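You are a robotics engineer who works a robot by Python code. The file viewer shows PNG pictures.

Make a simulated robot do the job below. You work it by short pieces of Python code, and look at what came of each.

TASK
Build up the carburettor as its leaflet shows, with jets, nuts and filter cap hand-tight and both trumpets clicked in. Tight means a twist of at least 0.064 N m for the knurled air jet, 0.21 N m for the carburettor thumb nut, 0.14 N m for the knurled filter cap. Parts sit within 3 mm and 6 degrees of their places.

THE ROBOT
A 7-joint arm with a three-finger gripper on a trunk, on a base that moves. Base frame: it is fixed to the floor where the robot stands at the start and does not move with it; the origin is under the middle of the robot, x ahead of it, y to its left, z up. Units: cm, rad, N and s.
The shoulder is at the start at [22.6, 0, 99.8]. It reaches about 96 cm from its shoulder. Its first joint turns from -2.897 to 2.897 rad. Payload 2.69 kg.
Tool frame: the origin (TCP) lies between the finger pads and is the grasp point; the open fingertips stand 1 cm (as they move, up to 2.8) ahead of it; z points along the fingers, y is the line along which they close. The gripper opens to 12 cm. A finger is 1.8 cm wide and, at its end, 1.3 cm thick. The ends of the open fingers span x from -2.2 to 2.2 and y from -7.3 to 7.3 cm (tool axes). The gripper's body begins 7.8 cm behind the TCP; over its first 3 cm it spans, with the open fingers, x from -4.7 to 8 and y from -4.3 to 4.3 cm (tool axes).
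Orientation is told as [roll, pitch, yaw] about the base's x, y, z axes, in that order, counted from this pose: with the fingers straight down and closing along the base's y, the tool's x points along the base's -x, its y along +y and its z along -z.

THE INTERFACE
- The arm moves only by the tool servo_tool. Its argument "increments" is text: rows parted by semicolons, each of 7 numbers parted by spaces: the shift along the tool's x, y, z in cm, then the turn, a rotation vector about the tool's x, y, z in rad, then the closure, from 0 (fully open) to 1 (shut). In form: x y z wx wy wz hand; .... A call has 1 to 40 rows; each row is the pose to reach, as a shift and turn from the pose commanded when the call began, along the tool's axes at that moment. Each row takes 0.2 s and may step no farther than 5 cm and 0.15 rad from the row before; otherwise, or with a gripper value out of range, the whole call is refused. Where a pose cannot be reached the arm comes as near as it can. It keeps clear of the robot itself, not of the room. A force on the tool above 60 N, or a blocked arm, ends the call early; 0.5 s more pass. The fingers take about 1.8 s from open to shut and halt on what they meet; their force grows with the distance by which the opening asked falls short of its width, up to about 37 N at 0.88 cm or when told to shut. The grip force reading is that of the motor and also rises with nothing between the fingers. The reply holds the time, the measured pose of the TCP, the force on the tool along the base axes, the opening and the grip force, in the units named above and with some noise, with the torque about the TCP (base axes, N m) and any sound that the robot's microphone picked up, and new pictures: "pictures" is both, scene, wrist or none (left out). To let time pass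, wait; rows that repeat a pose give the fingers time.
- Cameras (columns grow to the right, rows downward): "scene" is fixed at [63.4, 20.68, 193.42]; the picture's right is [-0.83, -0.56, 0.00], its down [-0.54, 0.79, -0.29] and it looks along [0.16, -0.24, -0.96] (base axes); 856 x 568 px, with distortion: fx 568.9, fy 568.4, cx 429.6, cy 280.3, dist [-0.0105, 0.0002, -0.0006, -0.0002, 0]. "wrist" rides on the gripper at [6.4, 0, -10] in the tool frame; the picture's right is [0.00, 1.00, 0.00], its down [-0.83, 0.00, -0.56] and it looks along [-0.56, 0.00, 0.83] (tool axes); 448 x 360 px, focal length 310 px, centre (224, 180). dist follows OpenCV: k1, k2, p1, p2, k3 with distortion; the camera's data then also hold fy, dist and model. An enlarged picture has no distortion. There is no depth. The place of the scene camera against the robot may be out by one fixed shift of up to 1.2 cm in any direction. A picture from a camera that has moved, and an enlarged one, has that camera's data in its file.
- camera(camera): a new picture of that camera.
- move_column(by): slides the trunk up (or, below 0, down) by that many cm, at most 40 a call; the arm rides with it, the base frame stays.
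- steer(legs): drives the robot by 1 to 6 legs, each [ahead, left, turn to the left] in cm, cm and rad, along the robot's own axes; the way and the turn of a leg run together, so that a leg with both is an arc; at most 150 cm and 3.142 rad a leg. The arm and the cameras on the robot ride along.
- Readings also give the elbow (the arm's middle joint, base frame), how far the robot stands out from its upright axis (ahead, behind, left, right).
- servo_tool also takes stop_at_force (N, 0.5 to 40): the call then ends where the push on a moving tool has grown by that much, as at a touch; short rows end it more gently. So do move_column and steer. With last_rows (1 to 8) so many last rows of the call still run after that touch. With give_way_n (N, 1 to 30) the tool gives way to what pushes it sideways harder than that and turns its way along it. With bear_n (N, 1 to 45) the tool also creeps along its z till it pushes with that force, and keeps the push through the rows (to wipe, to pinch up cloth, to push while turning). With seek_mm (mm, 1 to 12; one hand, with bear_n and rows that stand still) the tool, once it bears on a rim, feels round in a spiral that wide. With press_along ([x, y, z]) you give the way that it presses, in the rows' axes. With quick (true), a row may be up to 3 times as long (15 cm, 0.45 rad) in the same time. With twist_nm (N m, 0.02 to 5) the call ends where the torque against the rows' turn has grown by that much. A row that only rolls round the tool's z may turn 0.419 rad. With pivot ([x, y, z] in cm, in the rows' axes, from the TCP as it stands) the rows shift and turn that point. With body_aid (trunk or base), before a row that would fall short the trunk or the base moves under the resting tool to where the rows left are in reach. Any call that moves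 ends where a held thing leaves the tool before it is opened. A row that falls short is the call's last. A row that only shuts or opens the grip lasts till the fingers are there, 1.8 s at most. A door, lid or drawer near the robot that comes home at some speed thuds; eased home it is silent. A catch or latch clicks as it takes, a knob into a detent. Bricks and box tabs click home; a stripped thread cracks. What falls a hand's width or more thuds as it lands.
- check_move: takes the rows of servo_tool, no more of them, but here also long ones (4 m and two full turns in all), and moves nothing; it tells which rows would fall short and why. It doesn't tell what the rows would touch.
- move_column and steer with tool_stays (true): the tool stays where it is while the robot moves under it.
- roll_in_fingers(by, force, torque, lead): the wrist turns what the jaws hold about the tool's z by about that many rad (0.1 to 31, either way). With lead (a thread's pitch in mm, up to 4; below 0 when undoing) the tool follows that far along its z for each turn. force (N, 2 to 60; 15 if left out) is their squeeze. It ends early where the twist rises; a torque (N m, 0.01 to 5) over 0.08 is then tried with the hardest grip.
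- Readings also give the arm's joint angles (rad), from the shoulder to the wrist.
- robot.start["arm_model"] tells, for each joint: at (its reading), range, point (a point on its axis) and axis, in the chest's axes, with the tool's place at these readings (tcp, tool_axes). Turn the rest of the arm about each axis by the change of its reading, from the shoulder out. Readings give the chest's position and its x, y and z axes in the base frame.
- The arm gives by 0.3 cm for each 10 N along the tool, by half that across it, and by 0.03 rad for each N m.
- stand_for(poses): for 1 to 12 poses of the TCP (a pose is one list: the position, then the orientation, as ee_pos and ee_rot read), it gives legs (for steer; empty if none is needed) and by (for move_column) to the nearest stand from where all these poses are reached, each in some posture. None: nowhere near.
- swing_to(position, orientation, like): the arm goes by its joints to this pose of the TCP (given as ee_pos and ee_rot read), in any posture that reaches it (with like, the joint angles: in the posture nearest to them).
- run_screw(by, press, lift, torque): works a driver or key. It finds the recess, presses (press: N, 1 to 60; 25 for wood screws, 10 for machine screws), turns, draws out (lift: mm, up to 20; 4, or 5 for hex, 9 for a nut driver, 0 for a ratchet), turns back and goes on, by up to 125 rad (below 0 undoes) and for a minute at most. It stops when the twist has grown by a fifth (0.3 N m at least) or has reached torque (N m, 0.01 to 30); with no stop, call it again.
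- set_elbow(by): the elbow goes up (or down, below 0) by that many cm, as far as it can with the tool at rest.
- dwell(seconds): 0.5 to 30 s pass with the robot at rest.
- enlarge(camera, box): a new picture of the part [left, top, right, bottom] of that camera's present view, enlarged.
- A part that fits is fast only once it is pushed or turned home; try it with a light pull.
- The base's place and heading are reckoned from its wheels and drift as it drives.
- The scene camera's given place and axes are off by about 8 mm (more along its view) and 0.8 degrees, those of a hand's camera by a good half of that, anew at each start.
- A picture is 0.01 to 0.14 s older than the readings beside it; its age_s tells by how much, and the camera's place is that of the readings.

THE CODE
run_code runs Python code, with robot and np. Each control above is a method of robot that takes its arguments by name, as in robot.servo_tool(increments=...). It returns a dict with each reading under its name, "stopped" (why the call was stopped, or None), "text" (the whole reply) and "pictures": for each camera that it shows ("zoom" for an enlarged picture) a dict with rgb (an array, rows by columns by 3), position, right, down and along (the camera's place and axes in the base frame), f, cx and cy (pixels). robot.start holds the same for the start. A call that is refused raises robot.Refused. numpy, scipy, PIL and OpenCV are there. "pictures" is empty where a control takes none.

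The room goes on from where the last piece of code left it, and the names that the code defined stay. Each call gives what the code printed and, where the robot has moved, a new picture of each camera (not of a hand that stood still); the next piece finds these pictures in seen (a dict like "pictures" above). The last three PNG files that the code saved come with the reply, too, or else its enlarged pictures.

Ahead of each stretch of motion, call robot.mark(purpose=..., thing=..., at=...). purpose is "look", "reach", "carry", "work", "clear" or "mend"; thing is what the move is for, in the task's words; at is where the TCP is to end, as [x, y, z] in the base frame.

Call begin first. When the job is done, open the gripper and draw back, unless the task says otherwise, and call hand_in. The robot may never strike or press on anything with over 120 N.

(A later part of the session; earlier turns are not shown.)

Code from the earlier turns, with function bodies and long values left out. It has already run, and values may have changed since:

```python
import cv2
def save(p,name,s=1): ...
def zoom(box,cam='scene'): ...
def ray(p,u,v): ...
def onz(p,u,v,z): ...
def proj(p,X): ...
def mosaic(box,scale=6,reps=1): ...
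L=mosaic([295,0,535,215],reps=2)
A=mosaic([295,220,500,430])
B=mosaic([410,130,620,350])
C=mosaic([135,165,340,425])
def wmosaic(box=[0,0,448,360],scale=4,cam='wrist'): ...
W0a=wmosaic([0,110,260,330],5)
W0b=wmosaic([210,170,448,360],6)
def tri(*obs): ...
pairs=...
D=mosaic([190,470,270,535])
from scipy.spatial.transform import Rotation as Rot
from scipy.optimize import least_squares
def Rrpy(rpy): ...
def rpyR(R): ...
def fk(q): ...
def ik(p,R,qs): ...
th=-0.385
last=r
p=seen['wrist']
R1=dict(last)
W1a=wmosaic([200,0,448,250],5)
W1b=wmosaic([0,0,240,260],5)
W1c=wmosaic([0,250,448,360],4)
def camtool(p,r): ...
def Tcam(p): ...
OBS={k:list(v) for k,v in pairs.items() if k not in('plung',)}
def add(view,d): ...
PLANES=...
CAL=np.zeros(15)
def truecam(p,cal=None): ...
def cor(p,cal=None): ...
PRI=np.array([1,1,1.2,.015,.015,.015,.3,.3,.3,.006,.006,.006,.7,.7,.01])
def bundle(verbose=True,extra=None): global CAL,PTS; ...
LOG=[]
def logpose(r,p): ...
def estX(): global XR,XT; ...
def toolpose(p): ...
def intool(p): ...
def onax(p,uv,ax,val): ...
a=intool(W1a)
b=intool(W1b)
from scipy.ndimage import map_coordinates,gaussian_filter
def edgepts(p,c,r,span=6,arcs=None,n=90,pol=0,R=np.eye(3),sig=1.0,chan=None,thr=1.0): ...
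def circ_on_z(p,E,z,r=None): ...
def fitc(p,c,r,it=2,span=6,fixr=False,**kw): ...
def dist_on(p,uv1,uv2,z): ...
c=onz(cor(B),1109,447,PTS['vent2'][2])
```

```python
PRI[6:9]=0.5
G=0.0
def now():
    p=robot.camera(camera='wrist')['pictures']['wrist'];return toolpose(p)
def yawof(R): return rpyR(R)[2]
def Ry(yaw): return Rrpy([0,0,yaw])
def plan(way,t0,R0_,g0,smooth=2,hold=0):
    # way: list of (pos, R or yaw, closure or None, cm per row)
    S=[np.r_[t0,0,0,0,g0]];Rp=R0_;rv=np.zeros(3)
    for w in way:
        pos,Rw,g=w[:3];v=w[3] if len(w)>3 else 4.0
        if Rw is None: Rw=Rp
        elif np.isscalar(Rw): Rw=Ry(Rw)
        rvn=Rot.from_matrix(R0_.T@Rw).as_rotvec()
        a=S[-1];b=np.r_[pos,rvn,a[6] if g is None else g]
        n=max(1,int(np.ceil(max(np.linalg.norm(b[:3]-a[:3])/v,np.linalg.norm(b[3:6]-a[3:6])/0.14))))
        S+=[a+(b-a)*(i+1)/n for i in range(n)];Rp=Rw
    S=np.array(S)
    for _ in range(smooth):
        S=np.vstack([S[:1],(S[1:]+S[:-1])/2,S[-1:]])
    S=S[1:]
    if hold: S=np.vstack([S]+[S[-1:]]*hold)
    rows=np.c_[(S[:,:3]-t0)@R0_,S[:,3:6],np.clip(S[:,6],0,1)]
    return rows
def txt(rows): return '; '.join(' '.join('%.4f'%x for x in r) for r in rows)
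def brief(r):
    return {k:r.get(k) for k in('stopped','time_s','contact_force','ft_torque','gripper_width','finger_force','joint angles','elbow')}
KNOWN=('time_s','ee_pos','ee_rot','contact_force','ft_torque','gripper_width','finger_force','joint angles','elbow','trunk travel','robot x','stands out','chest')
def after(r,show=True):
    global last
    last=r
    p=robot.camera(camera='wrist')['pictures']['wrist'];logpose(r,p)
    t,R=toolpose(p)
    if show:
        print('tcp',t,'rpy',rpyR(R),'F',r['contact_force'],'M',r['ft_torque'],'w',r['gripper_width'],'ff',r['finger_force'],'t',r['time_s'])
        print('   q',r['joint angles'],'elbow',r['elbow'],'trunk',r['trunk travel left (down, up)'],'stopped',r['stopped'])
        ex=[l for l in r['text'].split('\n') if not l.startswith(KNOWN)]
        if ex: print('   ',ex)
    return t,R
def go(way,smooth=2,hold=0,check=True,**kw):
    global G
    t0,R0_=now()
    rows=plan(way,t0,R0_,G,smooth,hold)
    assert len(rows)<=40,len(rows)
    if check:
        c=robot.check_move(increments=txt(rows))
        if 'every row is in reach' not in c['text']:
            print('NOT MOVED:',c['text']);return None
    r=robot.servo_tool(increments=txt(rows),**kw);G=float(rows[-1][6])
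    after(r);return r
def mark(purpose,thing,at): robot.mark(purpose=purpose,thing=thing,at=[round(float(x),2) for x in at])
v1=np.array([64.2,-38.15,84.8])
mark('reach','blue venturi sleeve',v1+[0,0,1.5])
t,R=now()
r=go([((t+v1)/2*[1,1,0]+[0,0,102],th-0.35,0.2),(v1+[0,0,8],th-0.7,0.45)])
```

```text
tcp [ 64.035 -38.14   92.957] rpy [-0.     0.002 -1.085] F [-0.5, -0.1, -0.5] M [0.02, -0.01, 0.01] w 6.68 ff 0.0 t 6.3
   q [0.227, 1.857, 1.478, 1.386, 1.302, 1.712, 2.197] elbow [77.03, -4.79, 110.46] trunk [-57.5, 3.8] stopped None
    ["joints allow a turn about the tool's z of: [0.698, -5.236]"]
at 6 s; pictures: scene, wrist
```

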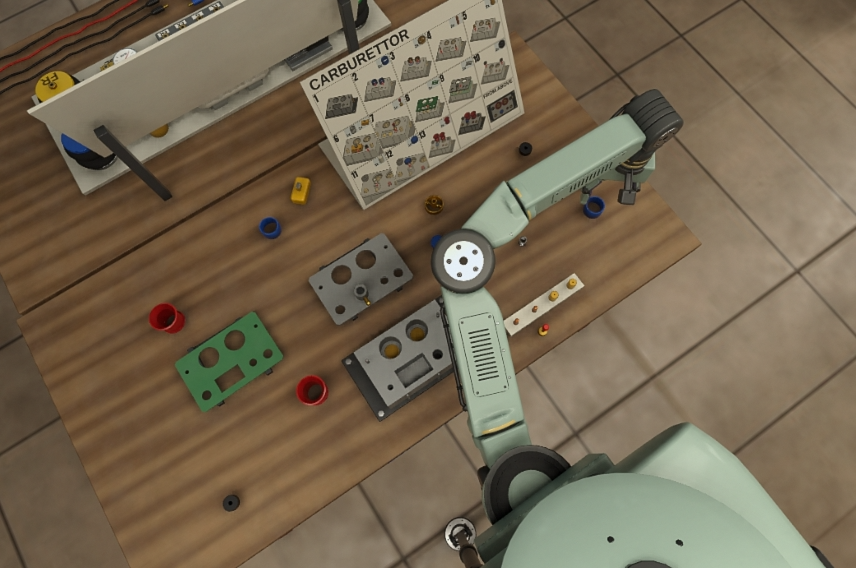

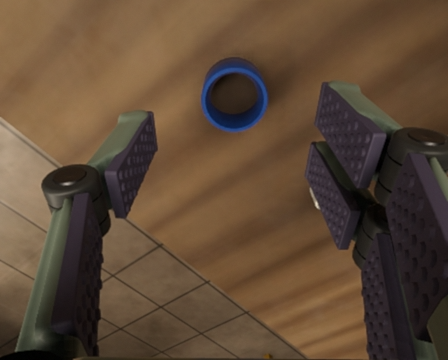

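```python
def wz(box):
    p=zoom(box,'wrist');return p
W2=wmosaic([90,40,400,270],4);save(W2,'W2.png')
S2=mosaic([570,160,680,230]);S2['id']='scene';save(S2,'S2.png',1.5)
W2z=wz([195,48,275,140]);save(W2z,'W2z.png');print(W2z['rgb'].shape,W2z['f'])
```

```text
(360, 448, 3) 1211.5
at 6 s; pictures: W2.png, S2.png, W2z.png
```

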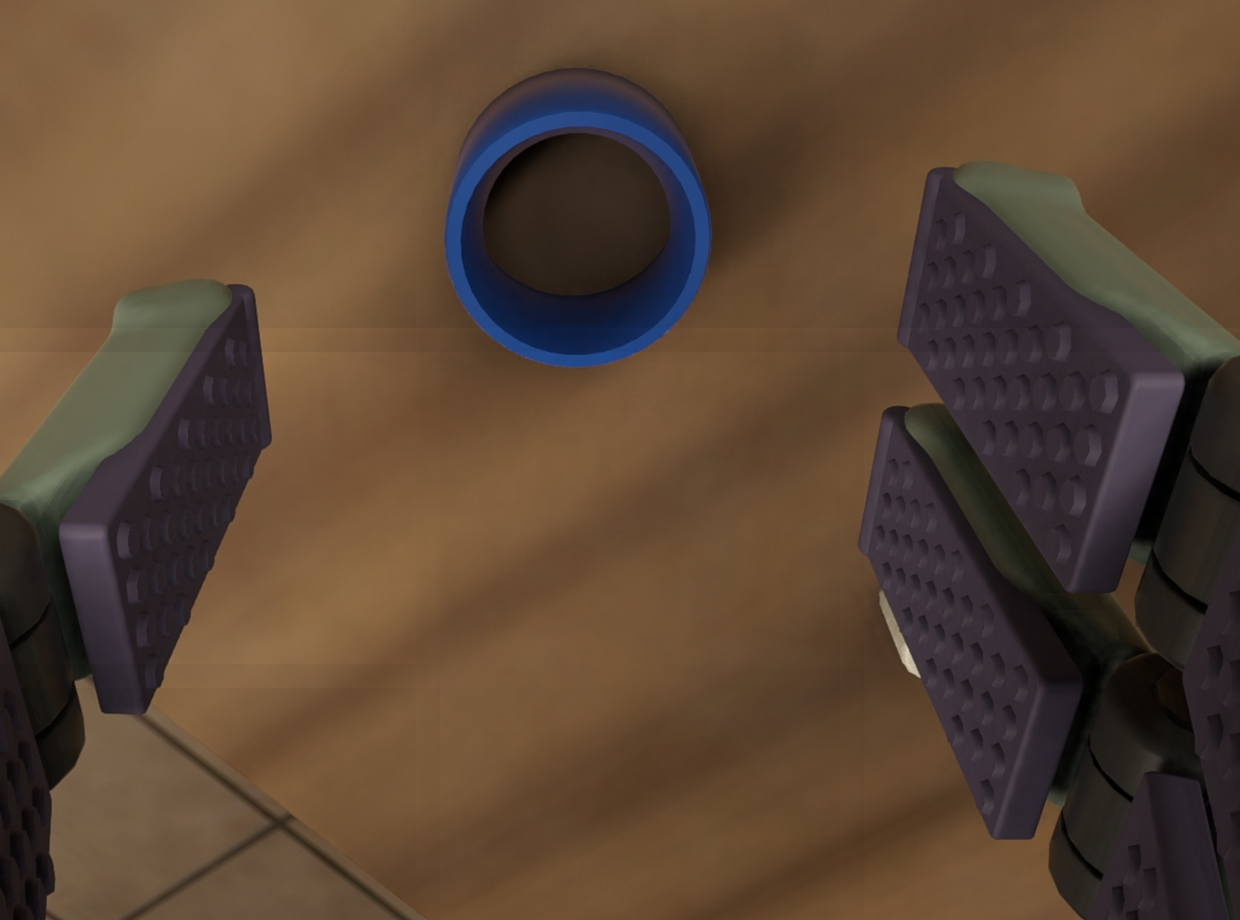

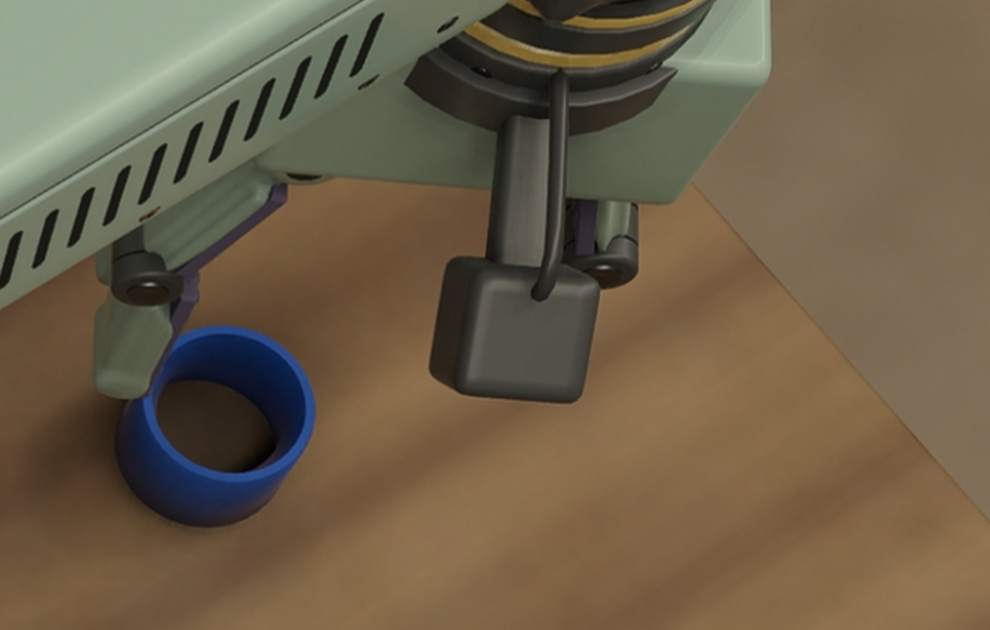

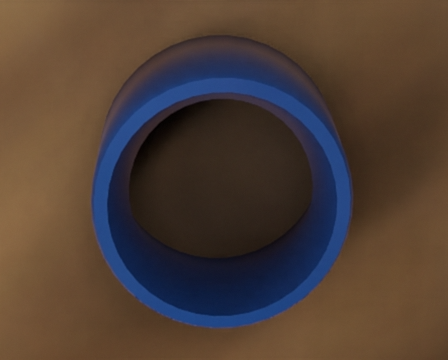

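```python
estX();print('cam in tool',-XR.T@XT)
CIRC=[]  # (pointname, radiusname, view, edgepts)
RAD={}
def addcirc(name,rname,view,c,r,**kw):
    cc,rr,e,E=fitc(cor(view),c,r,**kw)
    Q=np.array([onz(cor(view),u,v,cc[2]) for u,v in E]);ok=abs(np.linalg.norm(Q-cc,axis=1)-rr)<max(3*e,0.006)
    E=E[ok];E=E[np.linspace(0,len(E)-1,min(len(E),16)).astype(int)]
    CIRC.append((name,rname,view,E));RAD.setdefault(rname,rr);PTS.setdefault(name,cc)
    print(name,cc,round(rr,3),round(e,4),ok.sum());return cc,rr
def overlay(p,circs=(),pts=(),name='ov.png',s=1,crop=None):
    im=np.ascontiguousarray(p['rgb']).copy()
    for c,r in circs:
        an=np.linspace(0,2*np.pi,60);uv=proj(p,np.array(c)+r*np.stack([np.cos(an),np.sin(an),0*an],1))
        for u,v in uv: cv2.circle(im,(int(round(u)),int(round(v))),1,(0,255,0),-1)
    for u,v in pts: cv2.circle(im,(int(round(u)),int(round(v))),1,(255,0,255),-1)
    if crop: im=im[crop[1]:crop[3],crop[0]:crop[2]]
    save(im,name,s)
FING=[(W2,6.68,[('T','n','t',(252,289)),('T','f','t',(271,441)),('A','n','t',(929,173)),('A','f','t',(898,341)),('B','n','t',(885,411)),('B','f','t',(859,548)),
 ('T','n','b',(105,533)),('T','f','b',(146,711)),('A','n','b',(1132,381)),('A','f','b',(1071,591)),('B','n','b',(1047,684)),('B','f','b',(992,836))]),
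 (W1a,12.01,[('A','n','t',(1058,485)),('A','f','t',(977,712)),('B','n','t',(942,808)),('B','f','t',(878,988))]),
 (W1b,12.01,[('T','n','t',(362,636)),('T','f','t',(419,845))])]
FP={'e':0.05,'hw':0.88,'xc':1.3,'L':4.5,6.68:2.4,12.01:1.0}
def bundle(verbose=False):
    global CAL,PTS
    ks=sorted(set([k for k in OBS if len(OBS[k])>=2])|set(c[0] for c in CIRC))
    for k in ks:
        if k not in PTS: PTS[k]=tri(*[(cor(v),uv) for v,uv in OBS[k]])[0]
    X0=np.array([PTS[k] for k in ks]);rk=list(RAD);fk_=list(FP)
    views={id(v):v for k in ks for v,_ in OBS.get(k,[])};views.update({id(c[2]):c[2] for c in CIRC});views.update({id(f[0]):f[0] for f in FING})
    nX=len(ks)*3;TC={i:Tcam(v) for i,v in views.items()}
    def res(x,detail=False):
        cal=x[:15];X=dict(zip(ks,x[15:15+nX].reshape(-1,3)));rad=dict(zip(rk,x[15+nX:]));fp=dict(zip(fk_,x[15+nX+len(rk):]))
        out=[cal/PRI];det=[];cams={}
        Rs=Rot.from_rotvec(cal[3:6]).as_matrix();Rw=Rot.from_rotvec(cal[9:12]).as_matrix();Rz=Rot.from_euler('z',cal[14]).as_matrix()
        for i,v in views.items():
            t,R=TC[i];d=v.get('id','w')
            if d=='scene': cams[i]=(t+cal[:3],R@Rs)
            else:
                t=t+R@cal[6:9];R=R@Rw
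                cams[i]=(Rz@t+[cal[12],cal[13],0],Rz@R) if d=='pre' else (t,R)
        def pe(v,Xk,uv):
            t,R=cams[id(v)];c=R.T@(Xk-t)
            return np.array([c[0]/c[2]*v['f']+v['cx']-uv[0],c[1]/c[2]*v['f']+v['cy']-uv[1]])
        for k in ks:
            for v,uv in OBS.get(k,[]):
                e=pe(v,X[k],uv);out.append(e/1.2);det.append((k,v.get('id','w'),e))
        for k,rn,v,E in CIRC:
            t,R=cams[id(v)];d=np.c_[(E[:,0]-v['cx'])/v['f'],(E[:,1]-v['cy'])/v['f'],np.ones(len(E))]@R.T
            s=(X[k][2]-t[2])/d[:,2];Q=t+d*s[:,None]
            e=(np.linalg.norm(Q-X[k],axis=1)-rad[rn])*v['f']/s
            out.append(e/1.5);det.append((k+'_c',v.get('id','w'),np.array([np.sqrt(np.mean(e*e))])))
        for v,w,fs in FING:
            tc,Rc=TC[id(v)];t,R=tc+Rc@XT,Rc@XR
            for f_,nf,tb,uv in fs:
                P=np.array([{'T':0,'A':1,'B':-1}[f_]*fp['xc']+(1 if nf=='n' else -1)*fp['hw'],(-1 if f_=='T' else 1)*(w/2+fp['e']),fp[w]-(fp['L'] if tb=='b' else 0)])
                e=pe(v,t+R@P,uv);out.append(e/3.);det.append((f_+nf+tb,w,e))
        out.append([(fp[12.01]-0.95)/0.05,(fp['e']-0.05)/0.1,(fp['hw']-0.88)/0.03])
        for g in PLANES.values():
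            z=np.array([X[k][2] for k in g if k in X]);out.append((z-z.mean())/0.01)
        return det if detail else np.concatenate(out)
    s=least_squares(res,np.r_[CAL,X0.ravel(),[RAD[k] for k in rk],[FP[k] for k in fk_]],loss='soft_l1',x_scale='jac',max_nfev=30)
    CAL=s.x[:15];PTS.update(dict(zip(ks,s.x[15:15+nX].reshape(-1,3))));RAD.update(zip(rk,s.x[15+nX:]));FP.update(zip(fk_,s.x[15+nX+len(rk):]))
    cov=np.linalg.pinv(s.jac.T@s.jac);det=res(s.x,True)
    print('rms',np.sqrt(np.mean([e@e for _,_,e in det])),'bad',[(k,i,e.round(1)) for k,i,e in det if np.linalg.norm(e)>3])
    print('CAL',CAL);print('sd ',np.sqrt(np.diag(cov))[:15]);print({k:round(float(v),3) for k,v in RAD.items()},{k:round(float(v),3) for k,v in FP.items()})
    if verbose:
        for k in ks: print(k,PTS[k])
z=PTS['vent2'][2]
cc,rr=addcirc('vent1','vin',B,[64.162,-38.11,z],1.75,span=3,chan=[0,0,1.],pol=1)
c=onz(cor(W2),578,239,z);print(c,np.linalg.norm(onz(cor(W2),461,239,z)-c))
c2,r2=addcirc('vent1','vin',W2,c,np.linalg.norm(onz(cor(W2),461,239,z)-c),span=5,chan=[0,0,1.],pol=1)
c3,r3=addcirc('vent2','vin',C,PTS['vent2'],1.75,span=3,chan=[0,0,1.],pol=1)
overlay(cor(W2),[(c2,r2)],CIRC[1][3],crop=(400,40,760,400),s=2)
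overlay(cor(B),[(cc,rr)],CIRC[0][3],crop=(1020,380,1190,550),s=4,name='ov2.png')
PLANES['vent']=['vent1','vent2']
bundle()
```

```text
cam in tool [ 6.44  -0.034 -9.951]
vent1 [ 64.037 -38.083  84.774] 1.744 0.0049 82
[ 64.575 -37.854  84.774] 1.758223299301671
vent1 [ 64.624 -37.956  84.774] 1.766 0.0017 86
vent2 [117.999   2.777  84.774] 1.753 0.0005 55
rms 2.8365625536311185 bad [('Tnt', 6.68, array([-9.7,  0.1])), ('Tft', 6.68, array([-9.5, -1.8])), ('Ant', 6.68, array([11.7, -2.8])), ('Aft', 6.68, array([10.6, -3.7])), ('Bnt', 6.68, array([ 9.7, -1.3])), ('Bft', 6.68, array([ 9.9, -4.1])), ('Tnb', 6.68, array([7.4, 0.9])), ('Tfb', 6.68, array([5.9, 7.8])), ('Afb', 6.68, array([-6.6,  4.1])), ('Bnb', 6.68, array([-9.8,  0. ])), ('Bfb', 6.68, array([-3.1,  6. ])), ('Tnt', 12.01, array([-1. ,  3.5])), ('Tft', 12.01, array([-0.6, -3.6]))]
CAL [ 0.319  0.107 -0.698  0.012 -0.014  0.01  -0.455  0.411  0.3   -0.002  0.001 -0.006 -0.433  0.327 -0.001]
sd  [0.231 0.252 0.276 0.003 0.002 0.001 0.025 0.053 0.132 0.001 0.002 0.001 0.057 0.063 0.001]
{'vin': 1.749} {'e': 0.271, 'hw': 0.908, 'xc': 1.35, 'L': 4.849, 6.68: 2.677, 12.01: 1.005}
at 6 s; pictures: ov.png, ov2.png
```

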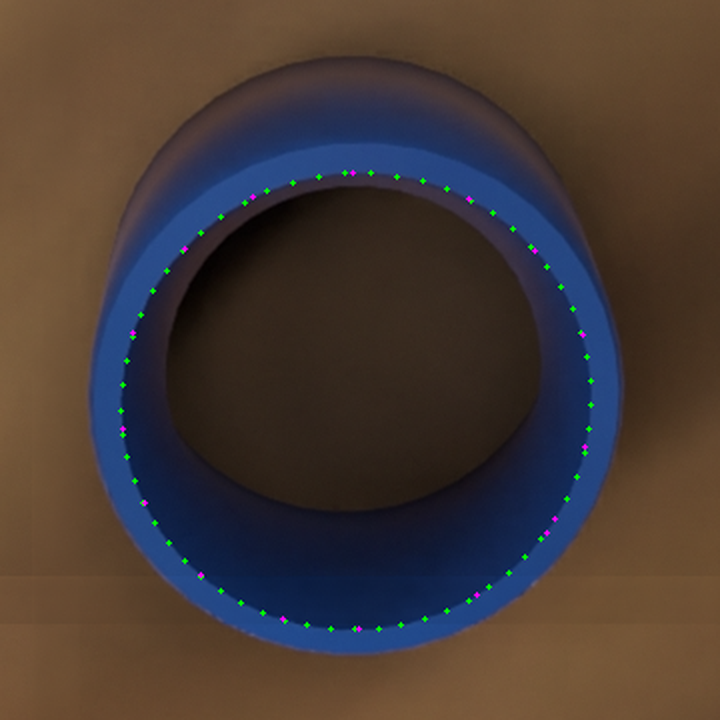

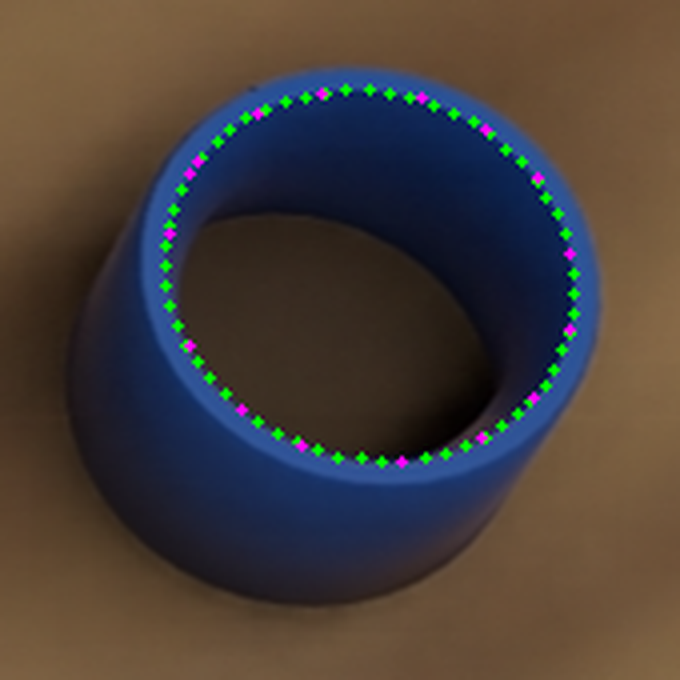

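```python
import inspect
FP['eb']=0.3;FP['e']=0.1
src=open(__file__).read() if False else None
def fingerP(fp,w,f_,nf,tb):
    return np.array([{'T':0,'A':1,'B':-1}[f_]*fp['xc']+(1 if nf=='n' else -1)*fp['hw'],(-1 if f_=='T' else 1)*(w/2+fp['eb' if tb=='b' else 'e']),fp[w]-(fp['L'] if tb=='b' else 0)])
def bundle(verbose=False):
    global CAL,PTS
    ks=sorted(set([k for k in OBS if len(OBS[k])>=2])|set(c[0] for c in CIRC))
    for k in ks:
        if k not in PTS: PTS[k]=tri(*[(cor(v),uv) for v,uv in OBS[k]])[0]
    X0=np.array([PTS[k] for k in ks]);rk=list(RAD);fk_=list(FP)
    views={id(v):v for k in ks for v,_ in OBS.get(k,[])};views.update({id(c[2]):c[2] for c in CIRC});views.update({id(f[0]):f[0] for f in FING})
    nX=len(ks)*3;TC={i:Tcam(v) for i,v in views.items()}
    def res(x,detail=False):
        cal=x[:15];X=dict(zip(ks,x[15:15+nX].reshape(-1,3)));rad=dict(zip(rk,x[15+nX:]));fp=dict(zip(fk_,x[15+nX+len(rk):]))
        out=[cal/PRI];det=[];cams={}
        Rs=Rot.from_rotvec(cal[3:6]).as_matrix();Rw=Rot.from_rotvec(cal[9:12]).as_matrix();Rz=Rot.from_euler('z',cal[14]).as_matrix()
        for i,v in views.items():
            t,R=TC[i];d=v.get('id','w')
            if d=='scene': cams[i]=(t+cal[:3],R@Rs)
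            else:
                t=t+R@cal[6:9];R=R@Rw
                cams[i]=(Rz@t+[cal[12],cal[13],0],Rz@R) if d=='pre' else (t,R)
        def pe(v,Xk,uv):
            t,R=cams[id(v)];c=R.T@(Xk-t)
            return np.array([c[0]/c[2]*v['f']+v['cx']-uv[0],c[1]/c[2]*v['f']+v['cy']-uv[1]])
        for k in ks:
            for v,uv in OBS.get(k,[]):
                e=pe(v,X[k],uv);out.append(e/1.2);det.append((k,v.get('id','w'),e))
        for k,rn,v,E in CIRC:
            t,R=cams[id(v)];d=np.c_[(E[:,0]-v['cx'])/v['f'],(E[:,1]-v['cy'])/v['f'],np.ones(len(E))]@R.T
            s=(X[k][2]-t[2])/d[:,2];Q=t+d*s[:,None]
            e=(np.linalg.norm(Q-X[k],axis=1)-rad[rn])*v['f']/s
            out.append(e/1.5);det.append((k+'_c',v.get('id','w'),np.array([np.sqrt(np.mean(e*e))])))
        for v,w,fs in FING:
            tc,Rc=TC[id(v)];t,R=tc+Rc@XT,Rc@XR
            for f_,nf,tb,uv in fs:
                e=pe(v,t+R@fingerP(fp,w,f_,nf,tb),uv);out.append(e/4.);det.append((f_+nf+tb,w,e/2))
        out.append([(fp[12.01]-0.95)/0.05,(fp['e']-0.05)/0.1,(fp['hw']-0.88)/0.03])
        for g in PLANES.values():
            z=np.array([X[k][2] for k in g if k in X]);out.append((z-z.mean())/0.01)
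        return det if detail else np.concatenate(out)
    s=least_squares(res,np.r_[CAL,X0.ravel(),[RAD[k] for k in rk],[FP[k] for k in fk_]],loss='soft_l1',x_scale='jac',max_nfev=30)
    CAL=s.x[:15];PTS.update(dict(zip(ks,s.x[15:15+nX].reshape(-1,3))));RAD.update(zip(rk,s.x[15+nX:]));FP.update(zip(fk_,s.x[15+nX+len(rk):]))
    cov=np.linalg.pinv(s.jac.T@s.jac);det=res(s.x,True)
    print('rms',np.sqrt(np.mean([e@e for _,_,e in det])),'bad',[(k,i,e.round(1)) for k,i,e in det if np.linalg.norm(e)>3])
    print('CAL',CAL);print('sd ',np.sqrt(np.diag(cov))[:15]);print({k:round(float(v),3) for k,v in RAD.items()},{k:round(float(v),3) for k,v in FP.items()})
    if verbose:
        for k in ks: print(k,PTS[k])
bundle(True)
t,R=now();print('vent1 in tool',R.T@(PTS['vent1']-t))
z=PTS['vent1'][2]
print('outer',fitc(cor(W2),PTS['vent1'],1.97,span=3,chan=[-1,0,1.],pol=-1)[:3])
# bottom rim: silhouette at picture top
for zz in (81.8,82,82.2,82.4): print(zz,np.linalg.norm((onz(cor(W2),578,68,zz)-PTS['vent1'])[:2]))
```

```text
rms 0.9064449251425835 bad [('Bnb', 6.68, array([-2.4, -1.9]))]
CAL [ 0.602  0.145 -0.786  0.012 -0.013  0.012 -0.413  0.384  0.715 -0.003 -0.    -0.005 -0.546  0.242 -0.001]
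sd  [0.23  0.251 0.268 0.003 0.002 0.001 0.023 0.034 0.105 0.001 0.002 0.001 0.053 0.061 0.001]
{'vin': 1.757} {'e': 0.027, 'hw': 0.875, 'xc': 1.297, 'L': 4.578, 6.68: 2.521, 12.01: 0.947, 'eb': 0.197}
aux1 [ 81.2   -24.142  84.365]
aux2 [ 93.047 -21.235  84.366]
boltFR [80.075 -4.473 82.787]
boltNR [69.105  0.081 82.789]
boreL [82.195  9.66  88.745]
boreR [79.971  4.274 88.746]
c_fl [87.264 14.169 88.745]
c_fr [80.405 -2.516 88.747]
c_nl [76.464 18.605 88.748]
c_nr [69.563  1.951 88.749]
cap [ 87.567 -14.415  83.315]
cov_boss [93.876  3.402 86.457]
cov_jL [95.695  8.321 83.732]
cov_jR [90.447 -4.331 83.732]
cov_p [91.871 -1.428 83.733]
cov_sL [101.731   6.81   83.733]
cov_sR [95.793 -7.52  83.733]
fc_fl [79.152 12.856 88.746]
fc_fr [76.776  7.123 88.747]
fc_nl [75.644 14.295 88.746]
fc_nr [73.28   8.58  88.747]
float [118.49   -8.198  85.417]
g_jR [102.457  23.232  83.094]
g_p [103.772  26.168  83.095]
g_sR [107.909  20.228  83.096]
jet1 [ 60.226 -21.132  85.554]
jet2 [ 61.962 -16.941  85.554]
jetL [78.03  15.623 88.746]
jetR [72.796  2.994 88.745]
nut1 [ 83.565 -42.876  83.661]
pump [74.215  5.887 88.746]
rack_a [ 60.828 -23.807  83.367]
rack_b [ 57.896 -22.586  83.367]
rack_c [64.806 -5.848 83.366]
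rack_d [67.778 -7.086 83.367]
rib1 [70.725  5.365 88.084]
rib2 [72.114  8.713 88.083]
rib3 [74.728 15.028 88.085]
spring [ 73.158 -24.359  83.37 ]
studL [84.089 14.116 90.557]
studR [78.164 -0.202 90.557]
tr1 [90.155 24.07  87.009]
tube1 [ 63.699 -12.764  85.35 ]
tube2 [65.407 -8.58  85.349]
vent1 [ 64.585 -38.736  84.44 ]
vent2 [118.432   2.2    84.439]
vent1 in tool [-0.753  0.172  8.496]
outer (array([ 64.574, -38.734,  84.44 ]), np.float64(1.978756820807681), np.float64(0.005197271210927723))
81.8 1.9777193195722396
82 2.020778829158148
82.2 2.0638577394781437
82.4 2.1069548605272557
at 6 s; pictures: none, as the robot has not moved
```

```python
def ztip(w): return 2.78-(6.2-np.sqrt(6.2**2-(w/2-1.6)**2))
def gw(w): return float(np.clip((12.01-w)/11.9,0,1))
def grip(w,hold=0,**kw):
    global G
    G=gw(w) if w is not None else 1.0
    r=robot.servo_tool(increments='; '.join(['0 0 0 0 0 0 %.4f'%G]*(1+hold)),**kw);after(r);return r
tg=PTS['vent1']+[0,0,-1.0+ztip(3.9)]
mark('reach','blue venturi sleeve',tg)
r=go([(tg+[0,0,2.5],th-0.7,gw(5.4),2.5),(tg,None,None,1.3)])
t,R=now();print(tg,'err',t-tg)
W3=wmosaic([120,50,360,270],4);save(W3,'W3.png')
c,rr,e,E=fitc(cor(W3),PTS['vent1'],1.757,span=14,chan=[0,0,1.],pol=1,arcs=[(40,140),(220,320)]);print(c,rr,e,R.T@(c-t))
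```

```text
tcp [ 64.959 -38.635  86.191] rpy [ 0.    -0.    -1.084] F [0.2, 0.2, -0.2] M [-0.04, 0.0, 0.0] w 5.38 ff 0.0 t 8.0
   q [0.218, 1.772, 1.548, 1.424, 1.375, 1.623, 2.192] elbow [77.69, -5.16, 107.17] trunk [-57.5, 3.8] stopped None
    ["joints allow a turn about the tool's z of: [0.698, -5.236]"]
[ 64.585 -38.736  86.21 ] err [ 0.374  0.1   -0.02 ]
[ 64.848 -38.664  84.44 ] 1.7629267273213325 0.002063323795360894 [ 0.027 -0.112  1.75 ]
at 8 s; pictures: scene, wrist, W3.png
```

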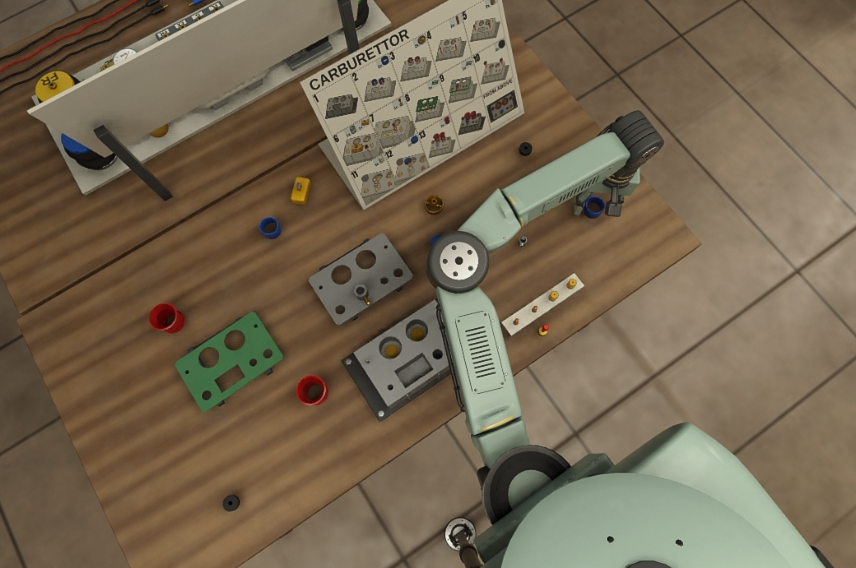

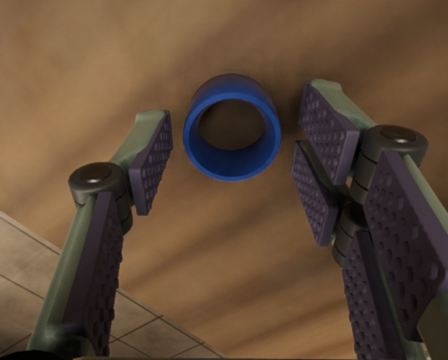

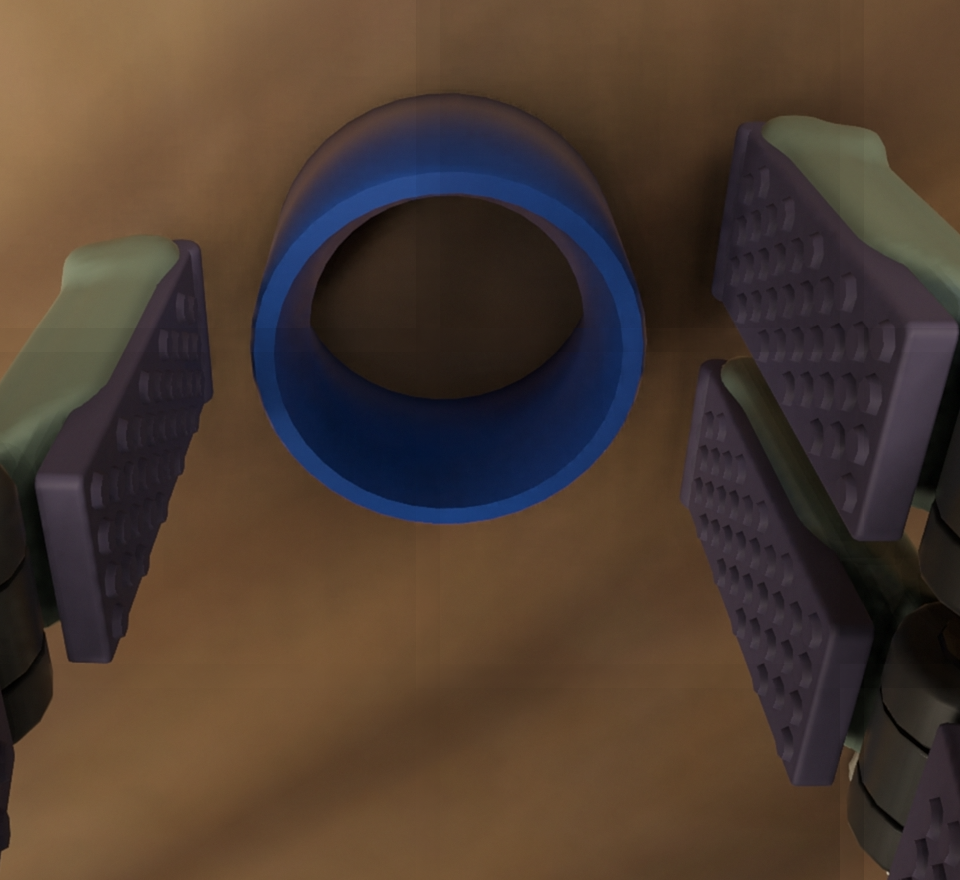

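```python
print(last['text'])
CH=np.array(R1['chest position']);CR=np.array(R1['chest axes']).T
for (tc,Rc),t,R,q in LOG[1:]:
    f,fR,_=fk(np.array(q))
    print('camtool',tc+Rc@XT,'ee',t,'fk',CH+CR@f,'| rpy cam',rpyR(Rc@XR),'ee',rpyR(R),'fk',rpyR(CR@fR))
```

```text
time_s: 8.0
ee_pos: [64.92, -38.76, 86.09]
ee_rot: [0.0, 0.001, -1.083]
contact_force: [0.2, 0.2, -0.2]
ft_torque: [-0.04, 0.0, 0.0]
gripper_width: 5.38
finger_force: 0.0
joint angles: [0.218, 1.772, 1.548, 1.424, 1.375, 1.623, 2.192]
elbow: [77.69, -5.16, 107.17]
joints allow a turn about the tool's z of: [0.698, -5.236]
trunk travel left (down, up): [-57.5, 3.8]
robot x, y, heading: [29.71, 26.39, -0.381]
stands out: [64.2, 30.6, 30.6, 52.0]
chest position: [41.51, 21.47, 99.85]
chest axes: [[0.9273, -0.3743, 0.0], [0.3743, 0.9273, 0.0], [0.0, 0.0, 1.0]]
camtool [ 71.821  -0.184 107.434] ee [ 71.83  -0.31 107.49] fk [ 71.753  -0.353 107.477] | rpy cam [ 0.001 -0.001 -0.385] ee [ 0.001  0.    -0.384] fk [ 0.001 -0.001 -0.383]
camtool [ 64.09  -38.163  92.938] ee [ 64.2  -38.21  92.9 ] fk [ 64.108 -38.292  92.638] | rpy cam [-0.     0.002 -1.085] ee [ 0.     0.001 -1.083] fk [ 0.001  0.002 -1.085]
camtool [ 64.959 -38.635  86.191] ee [ 64.92 -38.76  86.09] fk [ 64.747 -38.89   86.033] | rpy cam [ 0.    -0.    -1.084] ee [ 0.     0.001 -1.083] fk [ 0.001  0.    -1.084]
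at 8 s; pictures: none, as the robot has not moved
```

```python
Rn=Rrpy([0,0.0004,-1.084])
CMD=[PTS['vent1']-Rn@np.array([0.027,-0.112,1.73]),Rn]
print(CMD[0])
def meas():
    p=robot.camera(camera='wrist')['pictures']['wrist'];t,R=toolpose(p)
    return (t+np.array(last['ee_pos']))/2,Rot.from_matrix([R,Rrpy(last['ee_rot'])]).mean().as_matrix()
def after(r,show=True):
    global last
    last=r
    p=robot.camera(camera='wrist')['pictures']['wrist'];logpose(r,p)
    t,R=meas();HIST.append((CMD[0].copy(),t,r['joint angles']))
    if show:
        print('cmd',CMD[0],rpyR(CMD[1]),'meas-cmd',t-CMD[0],rpyR(R)-rpyR(CMD[1]))
        print('   F',r['contact_force'],'M',r['ft_torque'],'w',r['gripper_width'],'ff',r['finger_force'],'t',r['time_s'],'stopped',r['stopped'])
        print('   q',r['joint angles'],'elbow',r['elbow'],'trunk',r['trunk travel left (down, up)'])
        ex=[l for l in r['text'].split('\n') if not l.startswith(KNOWN)]
        if ex: print('   ',ex)
HIST=[]
def run(rows,check=True,**kw):
    global G,last
    rows=np.array(rows,float)
    if check:
        c=robot.check_move(increments=txt(rows))
        if 'every row is in reach' not in c['text']:
            print('NOT MOVED:',c['text']);return None
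    r=robot.servo_tool(increments=txt(rows),**kw);G=float(rows[-1][6]);last=r
    if r['stopped'] or 'bear_n' in kw or 'give_way_n' in kw:
        CMD[0],CMD[1]=meas()
    else:
        CMD[0]=CMD[0]+CMD[1]@rows[-1][:3];CMD[1]=CMD[1]@Rot.from_rotvec(rows[-1][3:6]).as_matrix()
    after(r);return r
def go(way,smooth=2,hold=0,**kw):
    rows=plan(way,CMD[0],CMD[1],G,smooth,hold)
    assert len(rows)<=40,len(rows)
    return run(rows,**kw)
def grip(w,hold=0,**kw):
    g=gw(w) if w is not None else 1.0
    return run([[0,0,0,0,0,0,g]]*(1+hold),check=False,**kw)
r=grip(3.55)
W4=wmosaic([120,50,360,270],4);save(W4,'W4.png')
```

```text
[ 64.697 -38.708  86.17 ]
cmd [ 64.697 -38.708  86.17 ] [ 0.     0.    -1.084] meas-cmd [ 0.243  0.004 -0.019] [ 0.    -0.     0.001]
   F [0.1, -0.3, 0.6] M [0.0, -0.02, 0.04] w 3.95 ff 14.0 t 9.0 stopped None
   q [0.218, 1.772, 1.548, 1.424, 1.375, 1.623, 2.192] elbow [77.63, -5.27, 107.2] trunk [-57.5, 3.8]
    ['mean force: [-0.08, 0.04, -0.03]', "joints allow a turn about the tool's z of: [0.698, -5.236]"]
at 9 s; pictures: scene, wrist, W4.png
```

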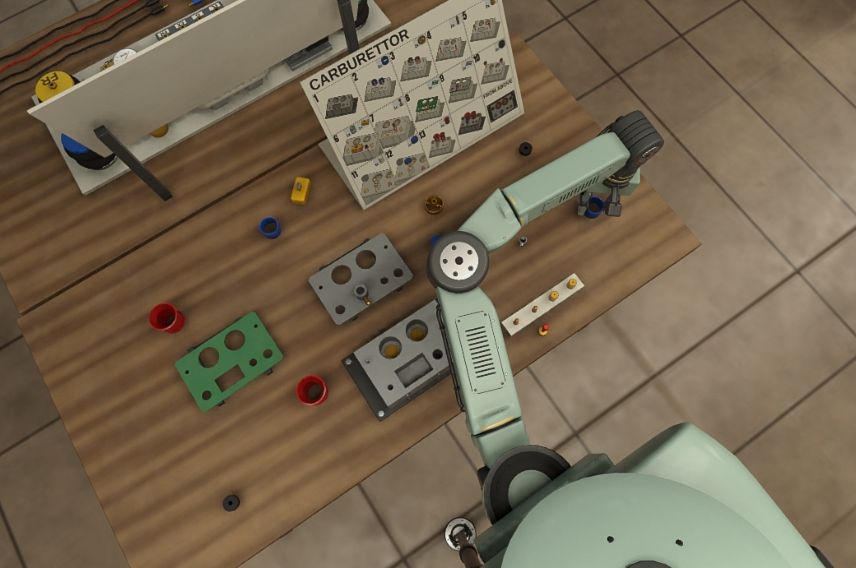

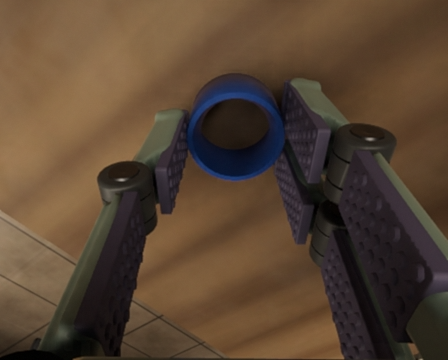

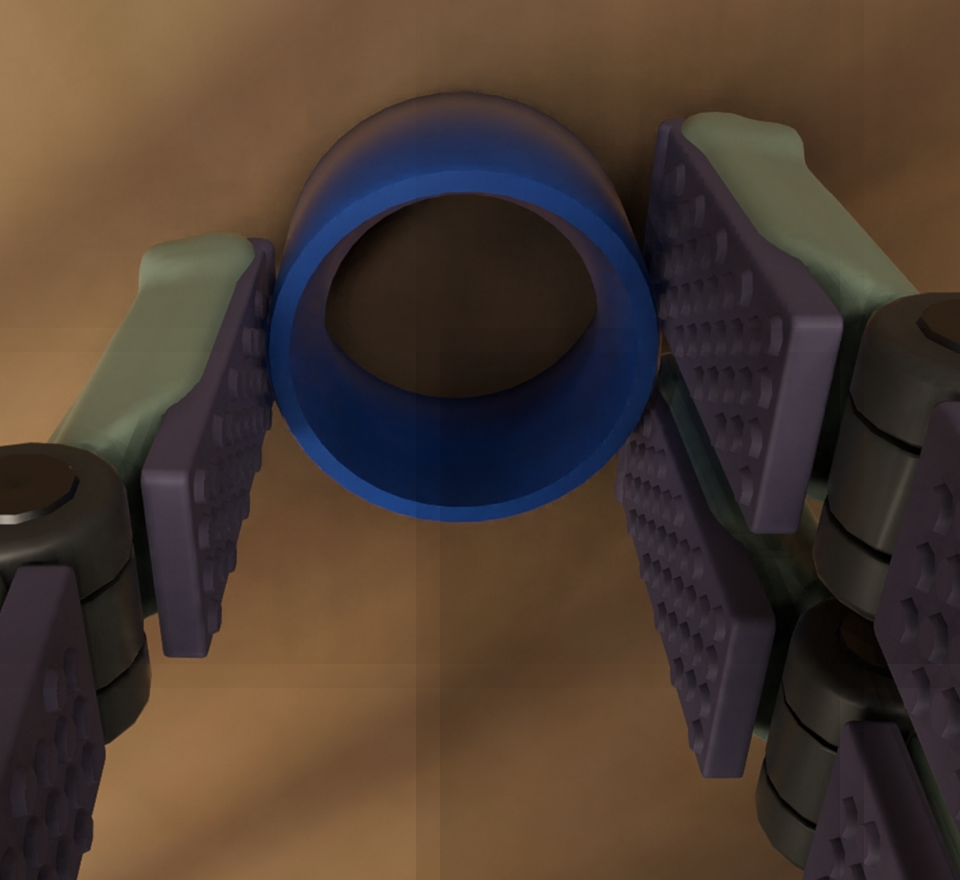

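```python
YB=-0.393
bR=PTS['boreR'].copy();ZB=bR[2]
mark('carry','blue venturi sleeve',bR+[0,0,2.9])
t=CMD[0]
r=go([(t+[0,0,4],None,None,2.5),(np.r_[t[:2]*0.75+bR[:2]*0.25,96.5],th-0.5,None),(np.r_[t[:2]*0.08+bR[:2]*0.92,97.5],YB,None),(bR+[0,0,6.4],YB,None,2)])
W5=wmosaic([100,0,400,250],4);save(W5,'W5.png')
```

```text
cmd [79.971  4.274 95.146] [ 0.     0.    -0.393] meas-cmd [ 0.257  0.097 -0.157] [-0.005 -0.002 -0.006]
   F [0.8, 0.2, -0.1] M [-0.03, 0.01, -0.02] w 3.95 ff 14.2 t 13.2 stopped None
   q [-1.169, 1.848, 1.117, 2.255, 1.065, 1.719, 1.967] elbow [76.94, 39.76, 111.4] trunk [-57.5, 3.8]
    ["joints allow a turn about the tool's z of: [1.047, -1.047]"]
at 13 s; pictures: scene, wrist, W5.png
```

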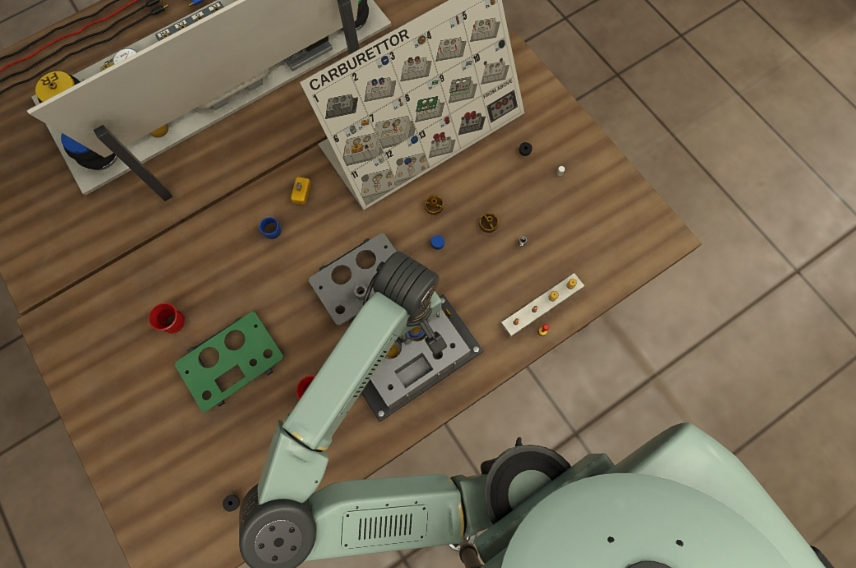

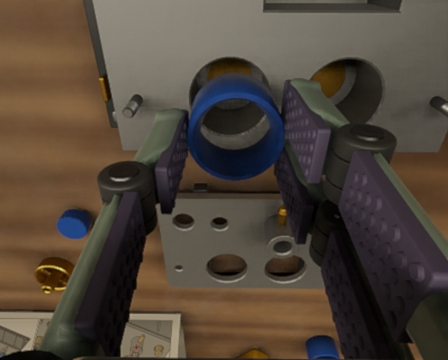

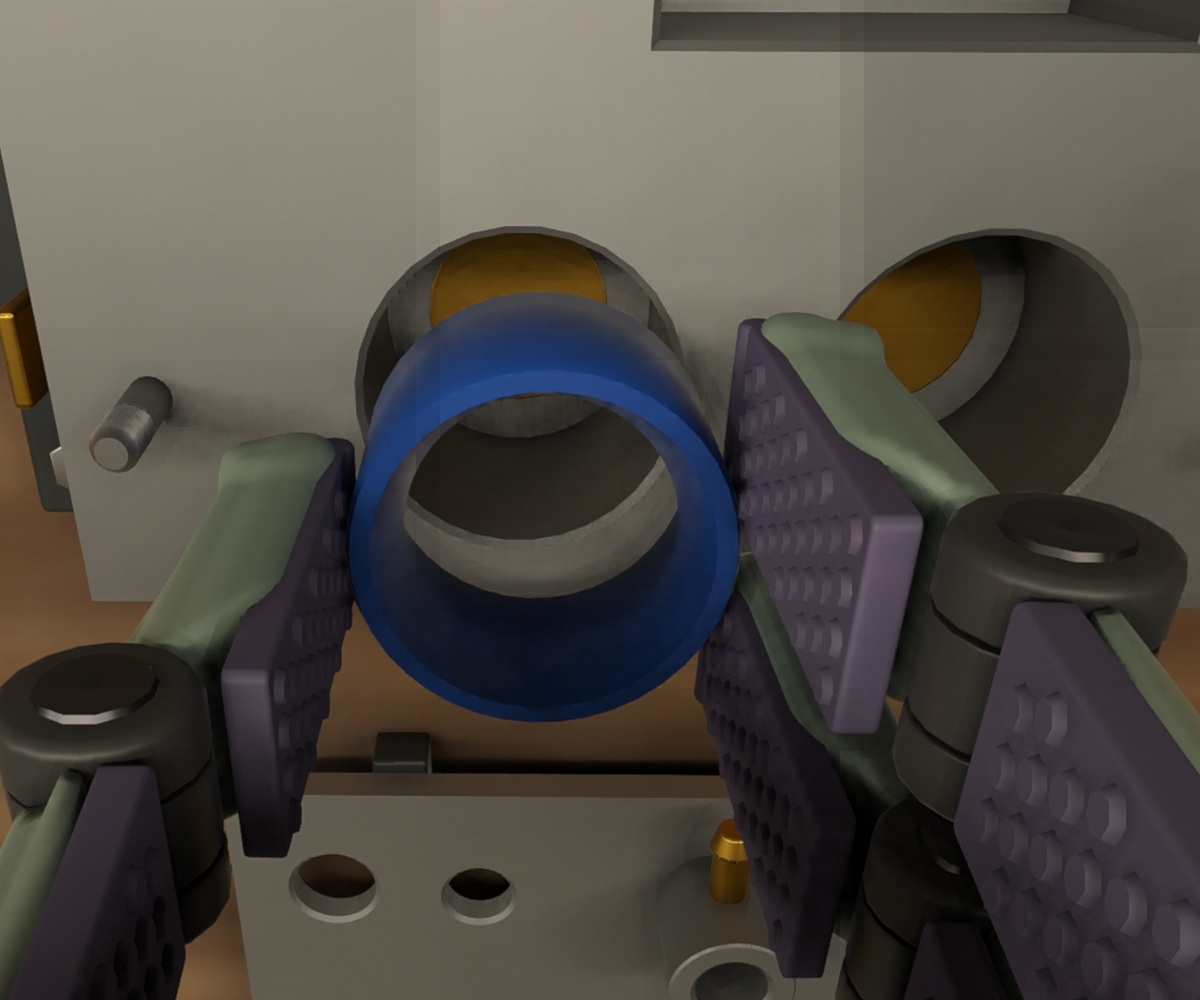

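```python
def edges2(p,c,r,span=8,arcs=None,n=90,mode='outer',thr=1.5,R=np.eye(3),sig=1.0,chan=None,pol=0,rel=0.15):
    if '_sm' not in p or p.get('_sig')!=sig: p['_sm']=gaussian_filter(p['rgb'].astype(np.float32),(sig,sig,0));p['_sig']=sig
    im=p['_sm']
    an=np.linspace(0,2*np.pi,n,endpoint=False)
    P=np.array(c)+r*np.stack([np.cos(an),np.sin(an),0*an],1)@R.T
    uv=proj(p,P);uc=proj(p,c)
    tg=np.roll(uv,-1,0)-np.roll(uv,1,0);tg/=np.linalg.norm(tg,axis=1)[:,None];nm=np.stack([tg[:,1],-tg[:,0]],1)
    nm*=np.sign(np.sum(nm*(uv-uc),1))[:,None]
    s=np.arange(-span,span+.01,.25);out=[]
    for q,m,tt in zip(uv,nm,tg):
        ia=np.degrees(np.arctan2(q[1]-uc[1],q[0]-uc[0]))%360
        if arcs and not any((ia-a0)%360<=(a1-a0) for a0,a1 in arcs): continue
        L_=q+s[:,None]*m
        if L_.min()<2 or L_[:,0].max()>im.shape[1]-3 or L_[:,1].max()>im.shape[0]-3: continue
        pr=sum(np.stack([map_coordinates(im[...,k],[L_[:,1]+o*tt[1],L_[:,0]+o*tt[0]],order=1) for k in range(3)],1) for o in(-1.5,0,1.5))/3
        g=np.gradient(gaussian_filter(pr,(2,0)),.25,axis=0)
        sc=np.linalg.norm(g,axis=1) if chan is None else (g@np.array(chan)*pol if pol else abs(g@np.array(chan)))
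        pk=[i for i in range(1,len(s)-1) if sc[i]>=sc[i-1] and sc[i]>sc[i+1] and sc[i]>max(thr,rel*sc.max())]
        if not pk: continue
        i=pk[-1] if mode=='outer' else pk[0] if mode=='inner' else max(pk,key=lambda j:sc[j])
        out.append(L_[i])
    return np.array(out)
def ransac_circ(Q,tol,r=None,rr=None):
    rng=np.random.default_rng(0);best=None
    for _ in range(300):
        a=Q[rng.choice(len(Q),3,replace=False)]
        M=2*(a[1:]-a[0]);b=(a[1:]**2).sum(1)-(a[0]**2).sum()
        if abs(np.linalg.det(M))<1e-9: continue
        c=np.linalg.solve(M,b);r_=np.linalg.norm(a[0]-c)
        if rr and not rr[0]<r_<rr[1]: continue
        ok=abs(np.linalg.norm(Q-c,axis=1)-r_)<tol
        if best is None or ok.sum()>best[0].sum(): best=(ok,c,r_)
    ok,c,r_=best
    s=least_squares(lambda x:np.linalg.norm(Q[ok]-x[:2],axis=1)-(x[2] if r is None else r),np.r_[c,r_])
    return s.x[:2],(s.x[2] if r is None else r),ok
def fit2(p,c,r,span=8,fixr=False,tolpx=0.9,rtol=0.08,**kw):
    c=np.array(c,float);r0=r
    for it in range(2):
        E=edges2(p,c,r,span=span if it==0 else min(span,3.5),**kw)
        Q=np.array([onz(p,u,v,c[2])[:2] for u,v in E]);px=abs((c-p['position'])@p['along'])/p['f']
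        cc,r,ok=ransac_circ(Q,tolpx*px,r0 if fixr else None,(r0*(1-rtol),r0*(1+rtol)));c=np.r_[cc,c[2]]
    return c,r,E[ok],len(E)
def addc(name,rname,view,r,c=None,minn=20,**kw):
    try: cc,rr,E,n=fit2(cor(view),PTS[name] if c is None else c,r,**kw)
    except Exception as e: print(name,'fail',e);return
    print(name,cc,round(rr,3),len(E),n)
    if len(E)<minn: return
    Es=E[np.linspace(0,len(E)-1,min(len(E),14)).astype(int)]
    CIRC.append((name,rname,view,Es));RAD.setdefault(rname,rr);PTS.setdefault(name,cc)
    return cc,rr,E
LM={'boreR':('bore',2.15),'boreL':('bore',2.15),'pump':('pump',1.0),'jetR':('jh',.557),'jetL':('jh',.557)}
for v in (A,W0b,W1a):
    for k,(rn,r0) in LM.items(): addc(k,rn,v,r0,span=5)
for v in (A,W1a):
  for k,r0 in[('cov_jR',1.0),('cov_jL',1.0),('cov_p',.83),('cov_sR',.43),('cov_sL',.43),('cov_boss',.83)]:
    print(k,fit2(cor(v),PTS[k],r0,span=5,rtol=.15)[:2])
W5f=wmosaic([0,0,448,360],3);save(W5f,'W5f.png')
```

```text
boreR [79.992  4.261 88.746] 2.152 89 90
boreL [82.222  9.659 88.745] 2.153 90 90
pump [74.232  5.886 88.746] 0.997 90 90
jetR [72.814  2.982 88.745] 0.55 77 90
jetL [78.048 15.637 88.746] 0.551 90 90
boreR [79.995  4.263 88.746] 2.154 79 88
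boreL [82.237  9.654 88.745] 2.154 80 89
pump [74.238  5.884 88.746] 0.998 83 88
jetR [72.819  2.987 88.745] 0.556 86 89
jetL [78.071 15.628 88.746] 0.556 85 89
boreR [79.965  4.27  88.746] 2.153 84 90
boreL [82.193  9.656 88.745] 2.152 88 88
pump [74.214  5.885 88.746] 0.997 84 84
jetR [72.801  2.993 88.745] 0.557 90 90
jetL [78.025 15.616 88.746] 0.557 88 88
cov_jR (array([90.499, -4.336, 83.732]), np.float64(1.0007758347389226))
cov_jL (array([95.761,  8.317, 83.732]), np.float64(1.0004906205857709))
cov_p (array([91.916, -1.447, 83.733]), np.float64(0.8248391405397411))
cov_sR (array([95.753, -7.485, 83.733]), np.float64(0.38953253611639904))
cov_sL (array([101.769,   6.812,  83.733]), np.float64(0.4617217579400458))
cov_boss (array([93.941,  3.384, 86.457]), np.float64(0.8413894444585072))
cov_jR (array([90.471, -4.313, 83.732]), np.float64(1.0089511963266957))
cov_jL (array([95.704,  8.325, 83.732]), np.float64(1.0118025745878458))
cov_p (array([91.891, -1.415, 83.733]), np.float64(0.8380916272910739))
cov_sR (array([95.791, -7.494, 83.733]), np.float64(0.4632438692167201))
cov_sL (array([101.715,   6.817,  83.733]), np.float64(0.466917916028988))
cov_boss (array([93.959,  3.421, 86.457]), np.float64(0.8482079359480905))
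at 13 s; pictures: W5f.png
```

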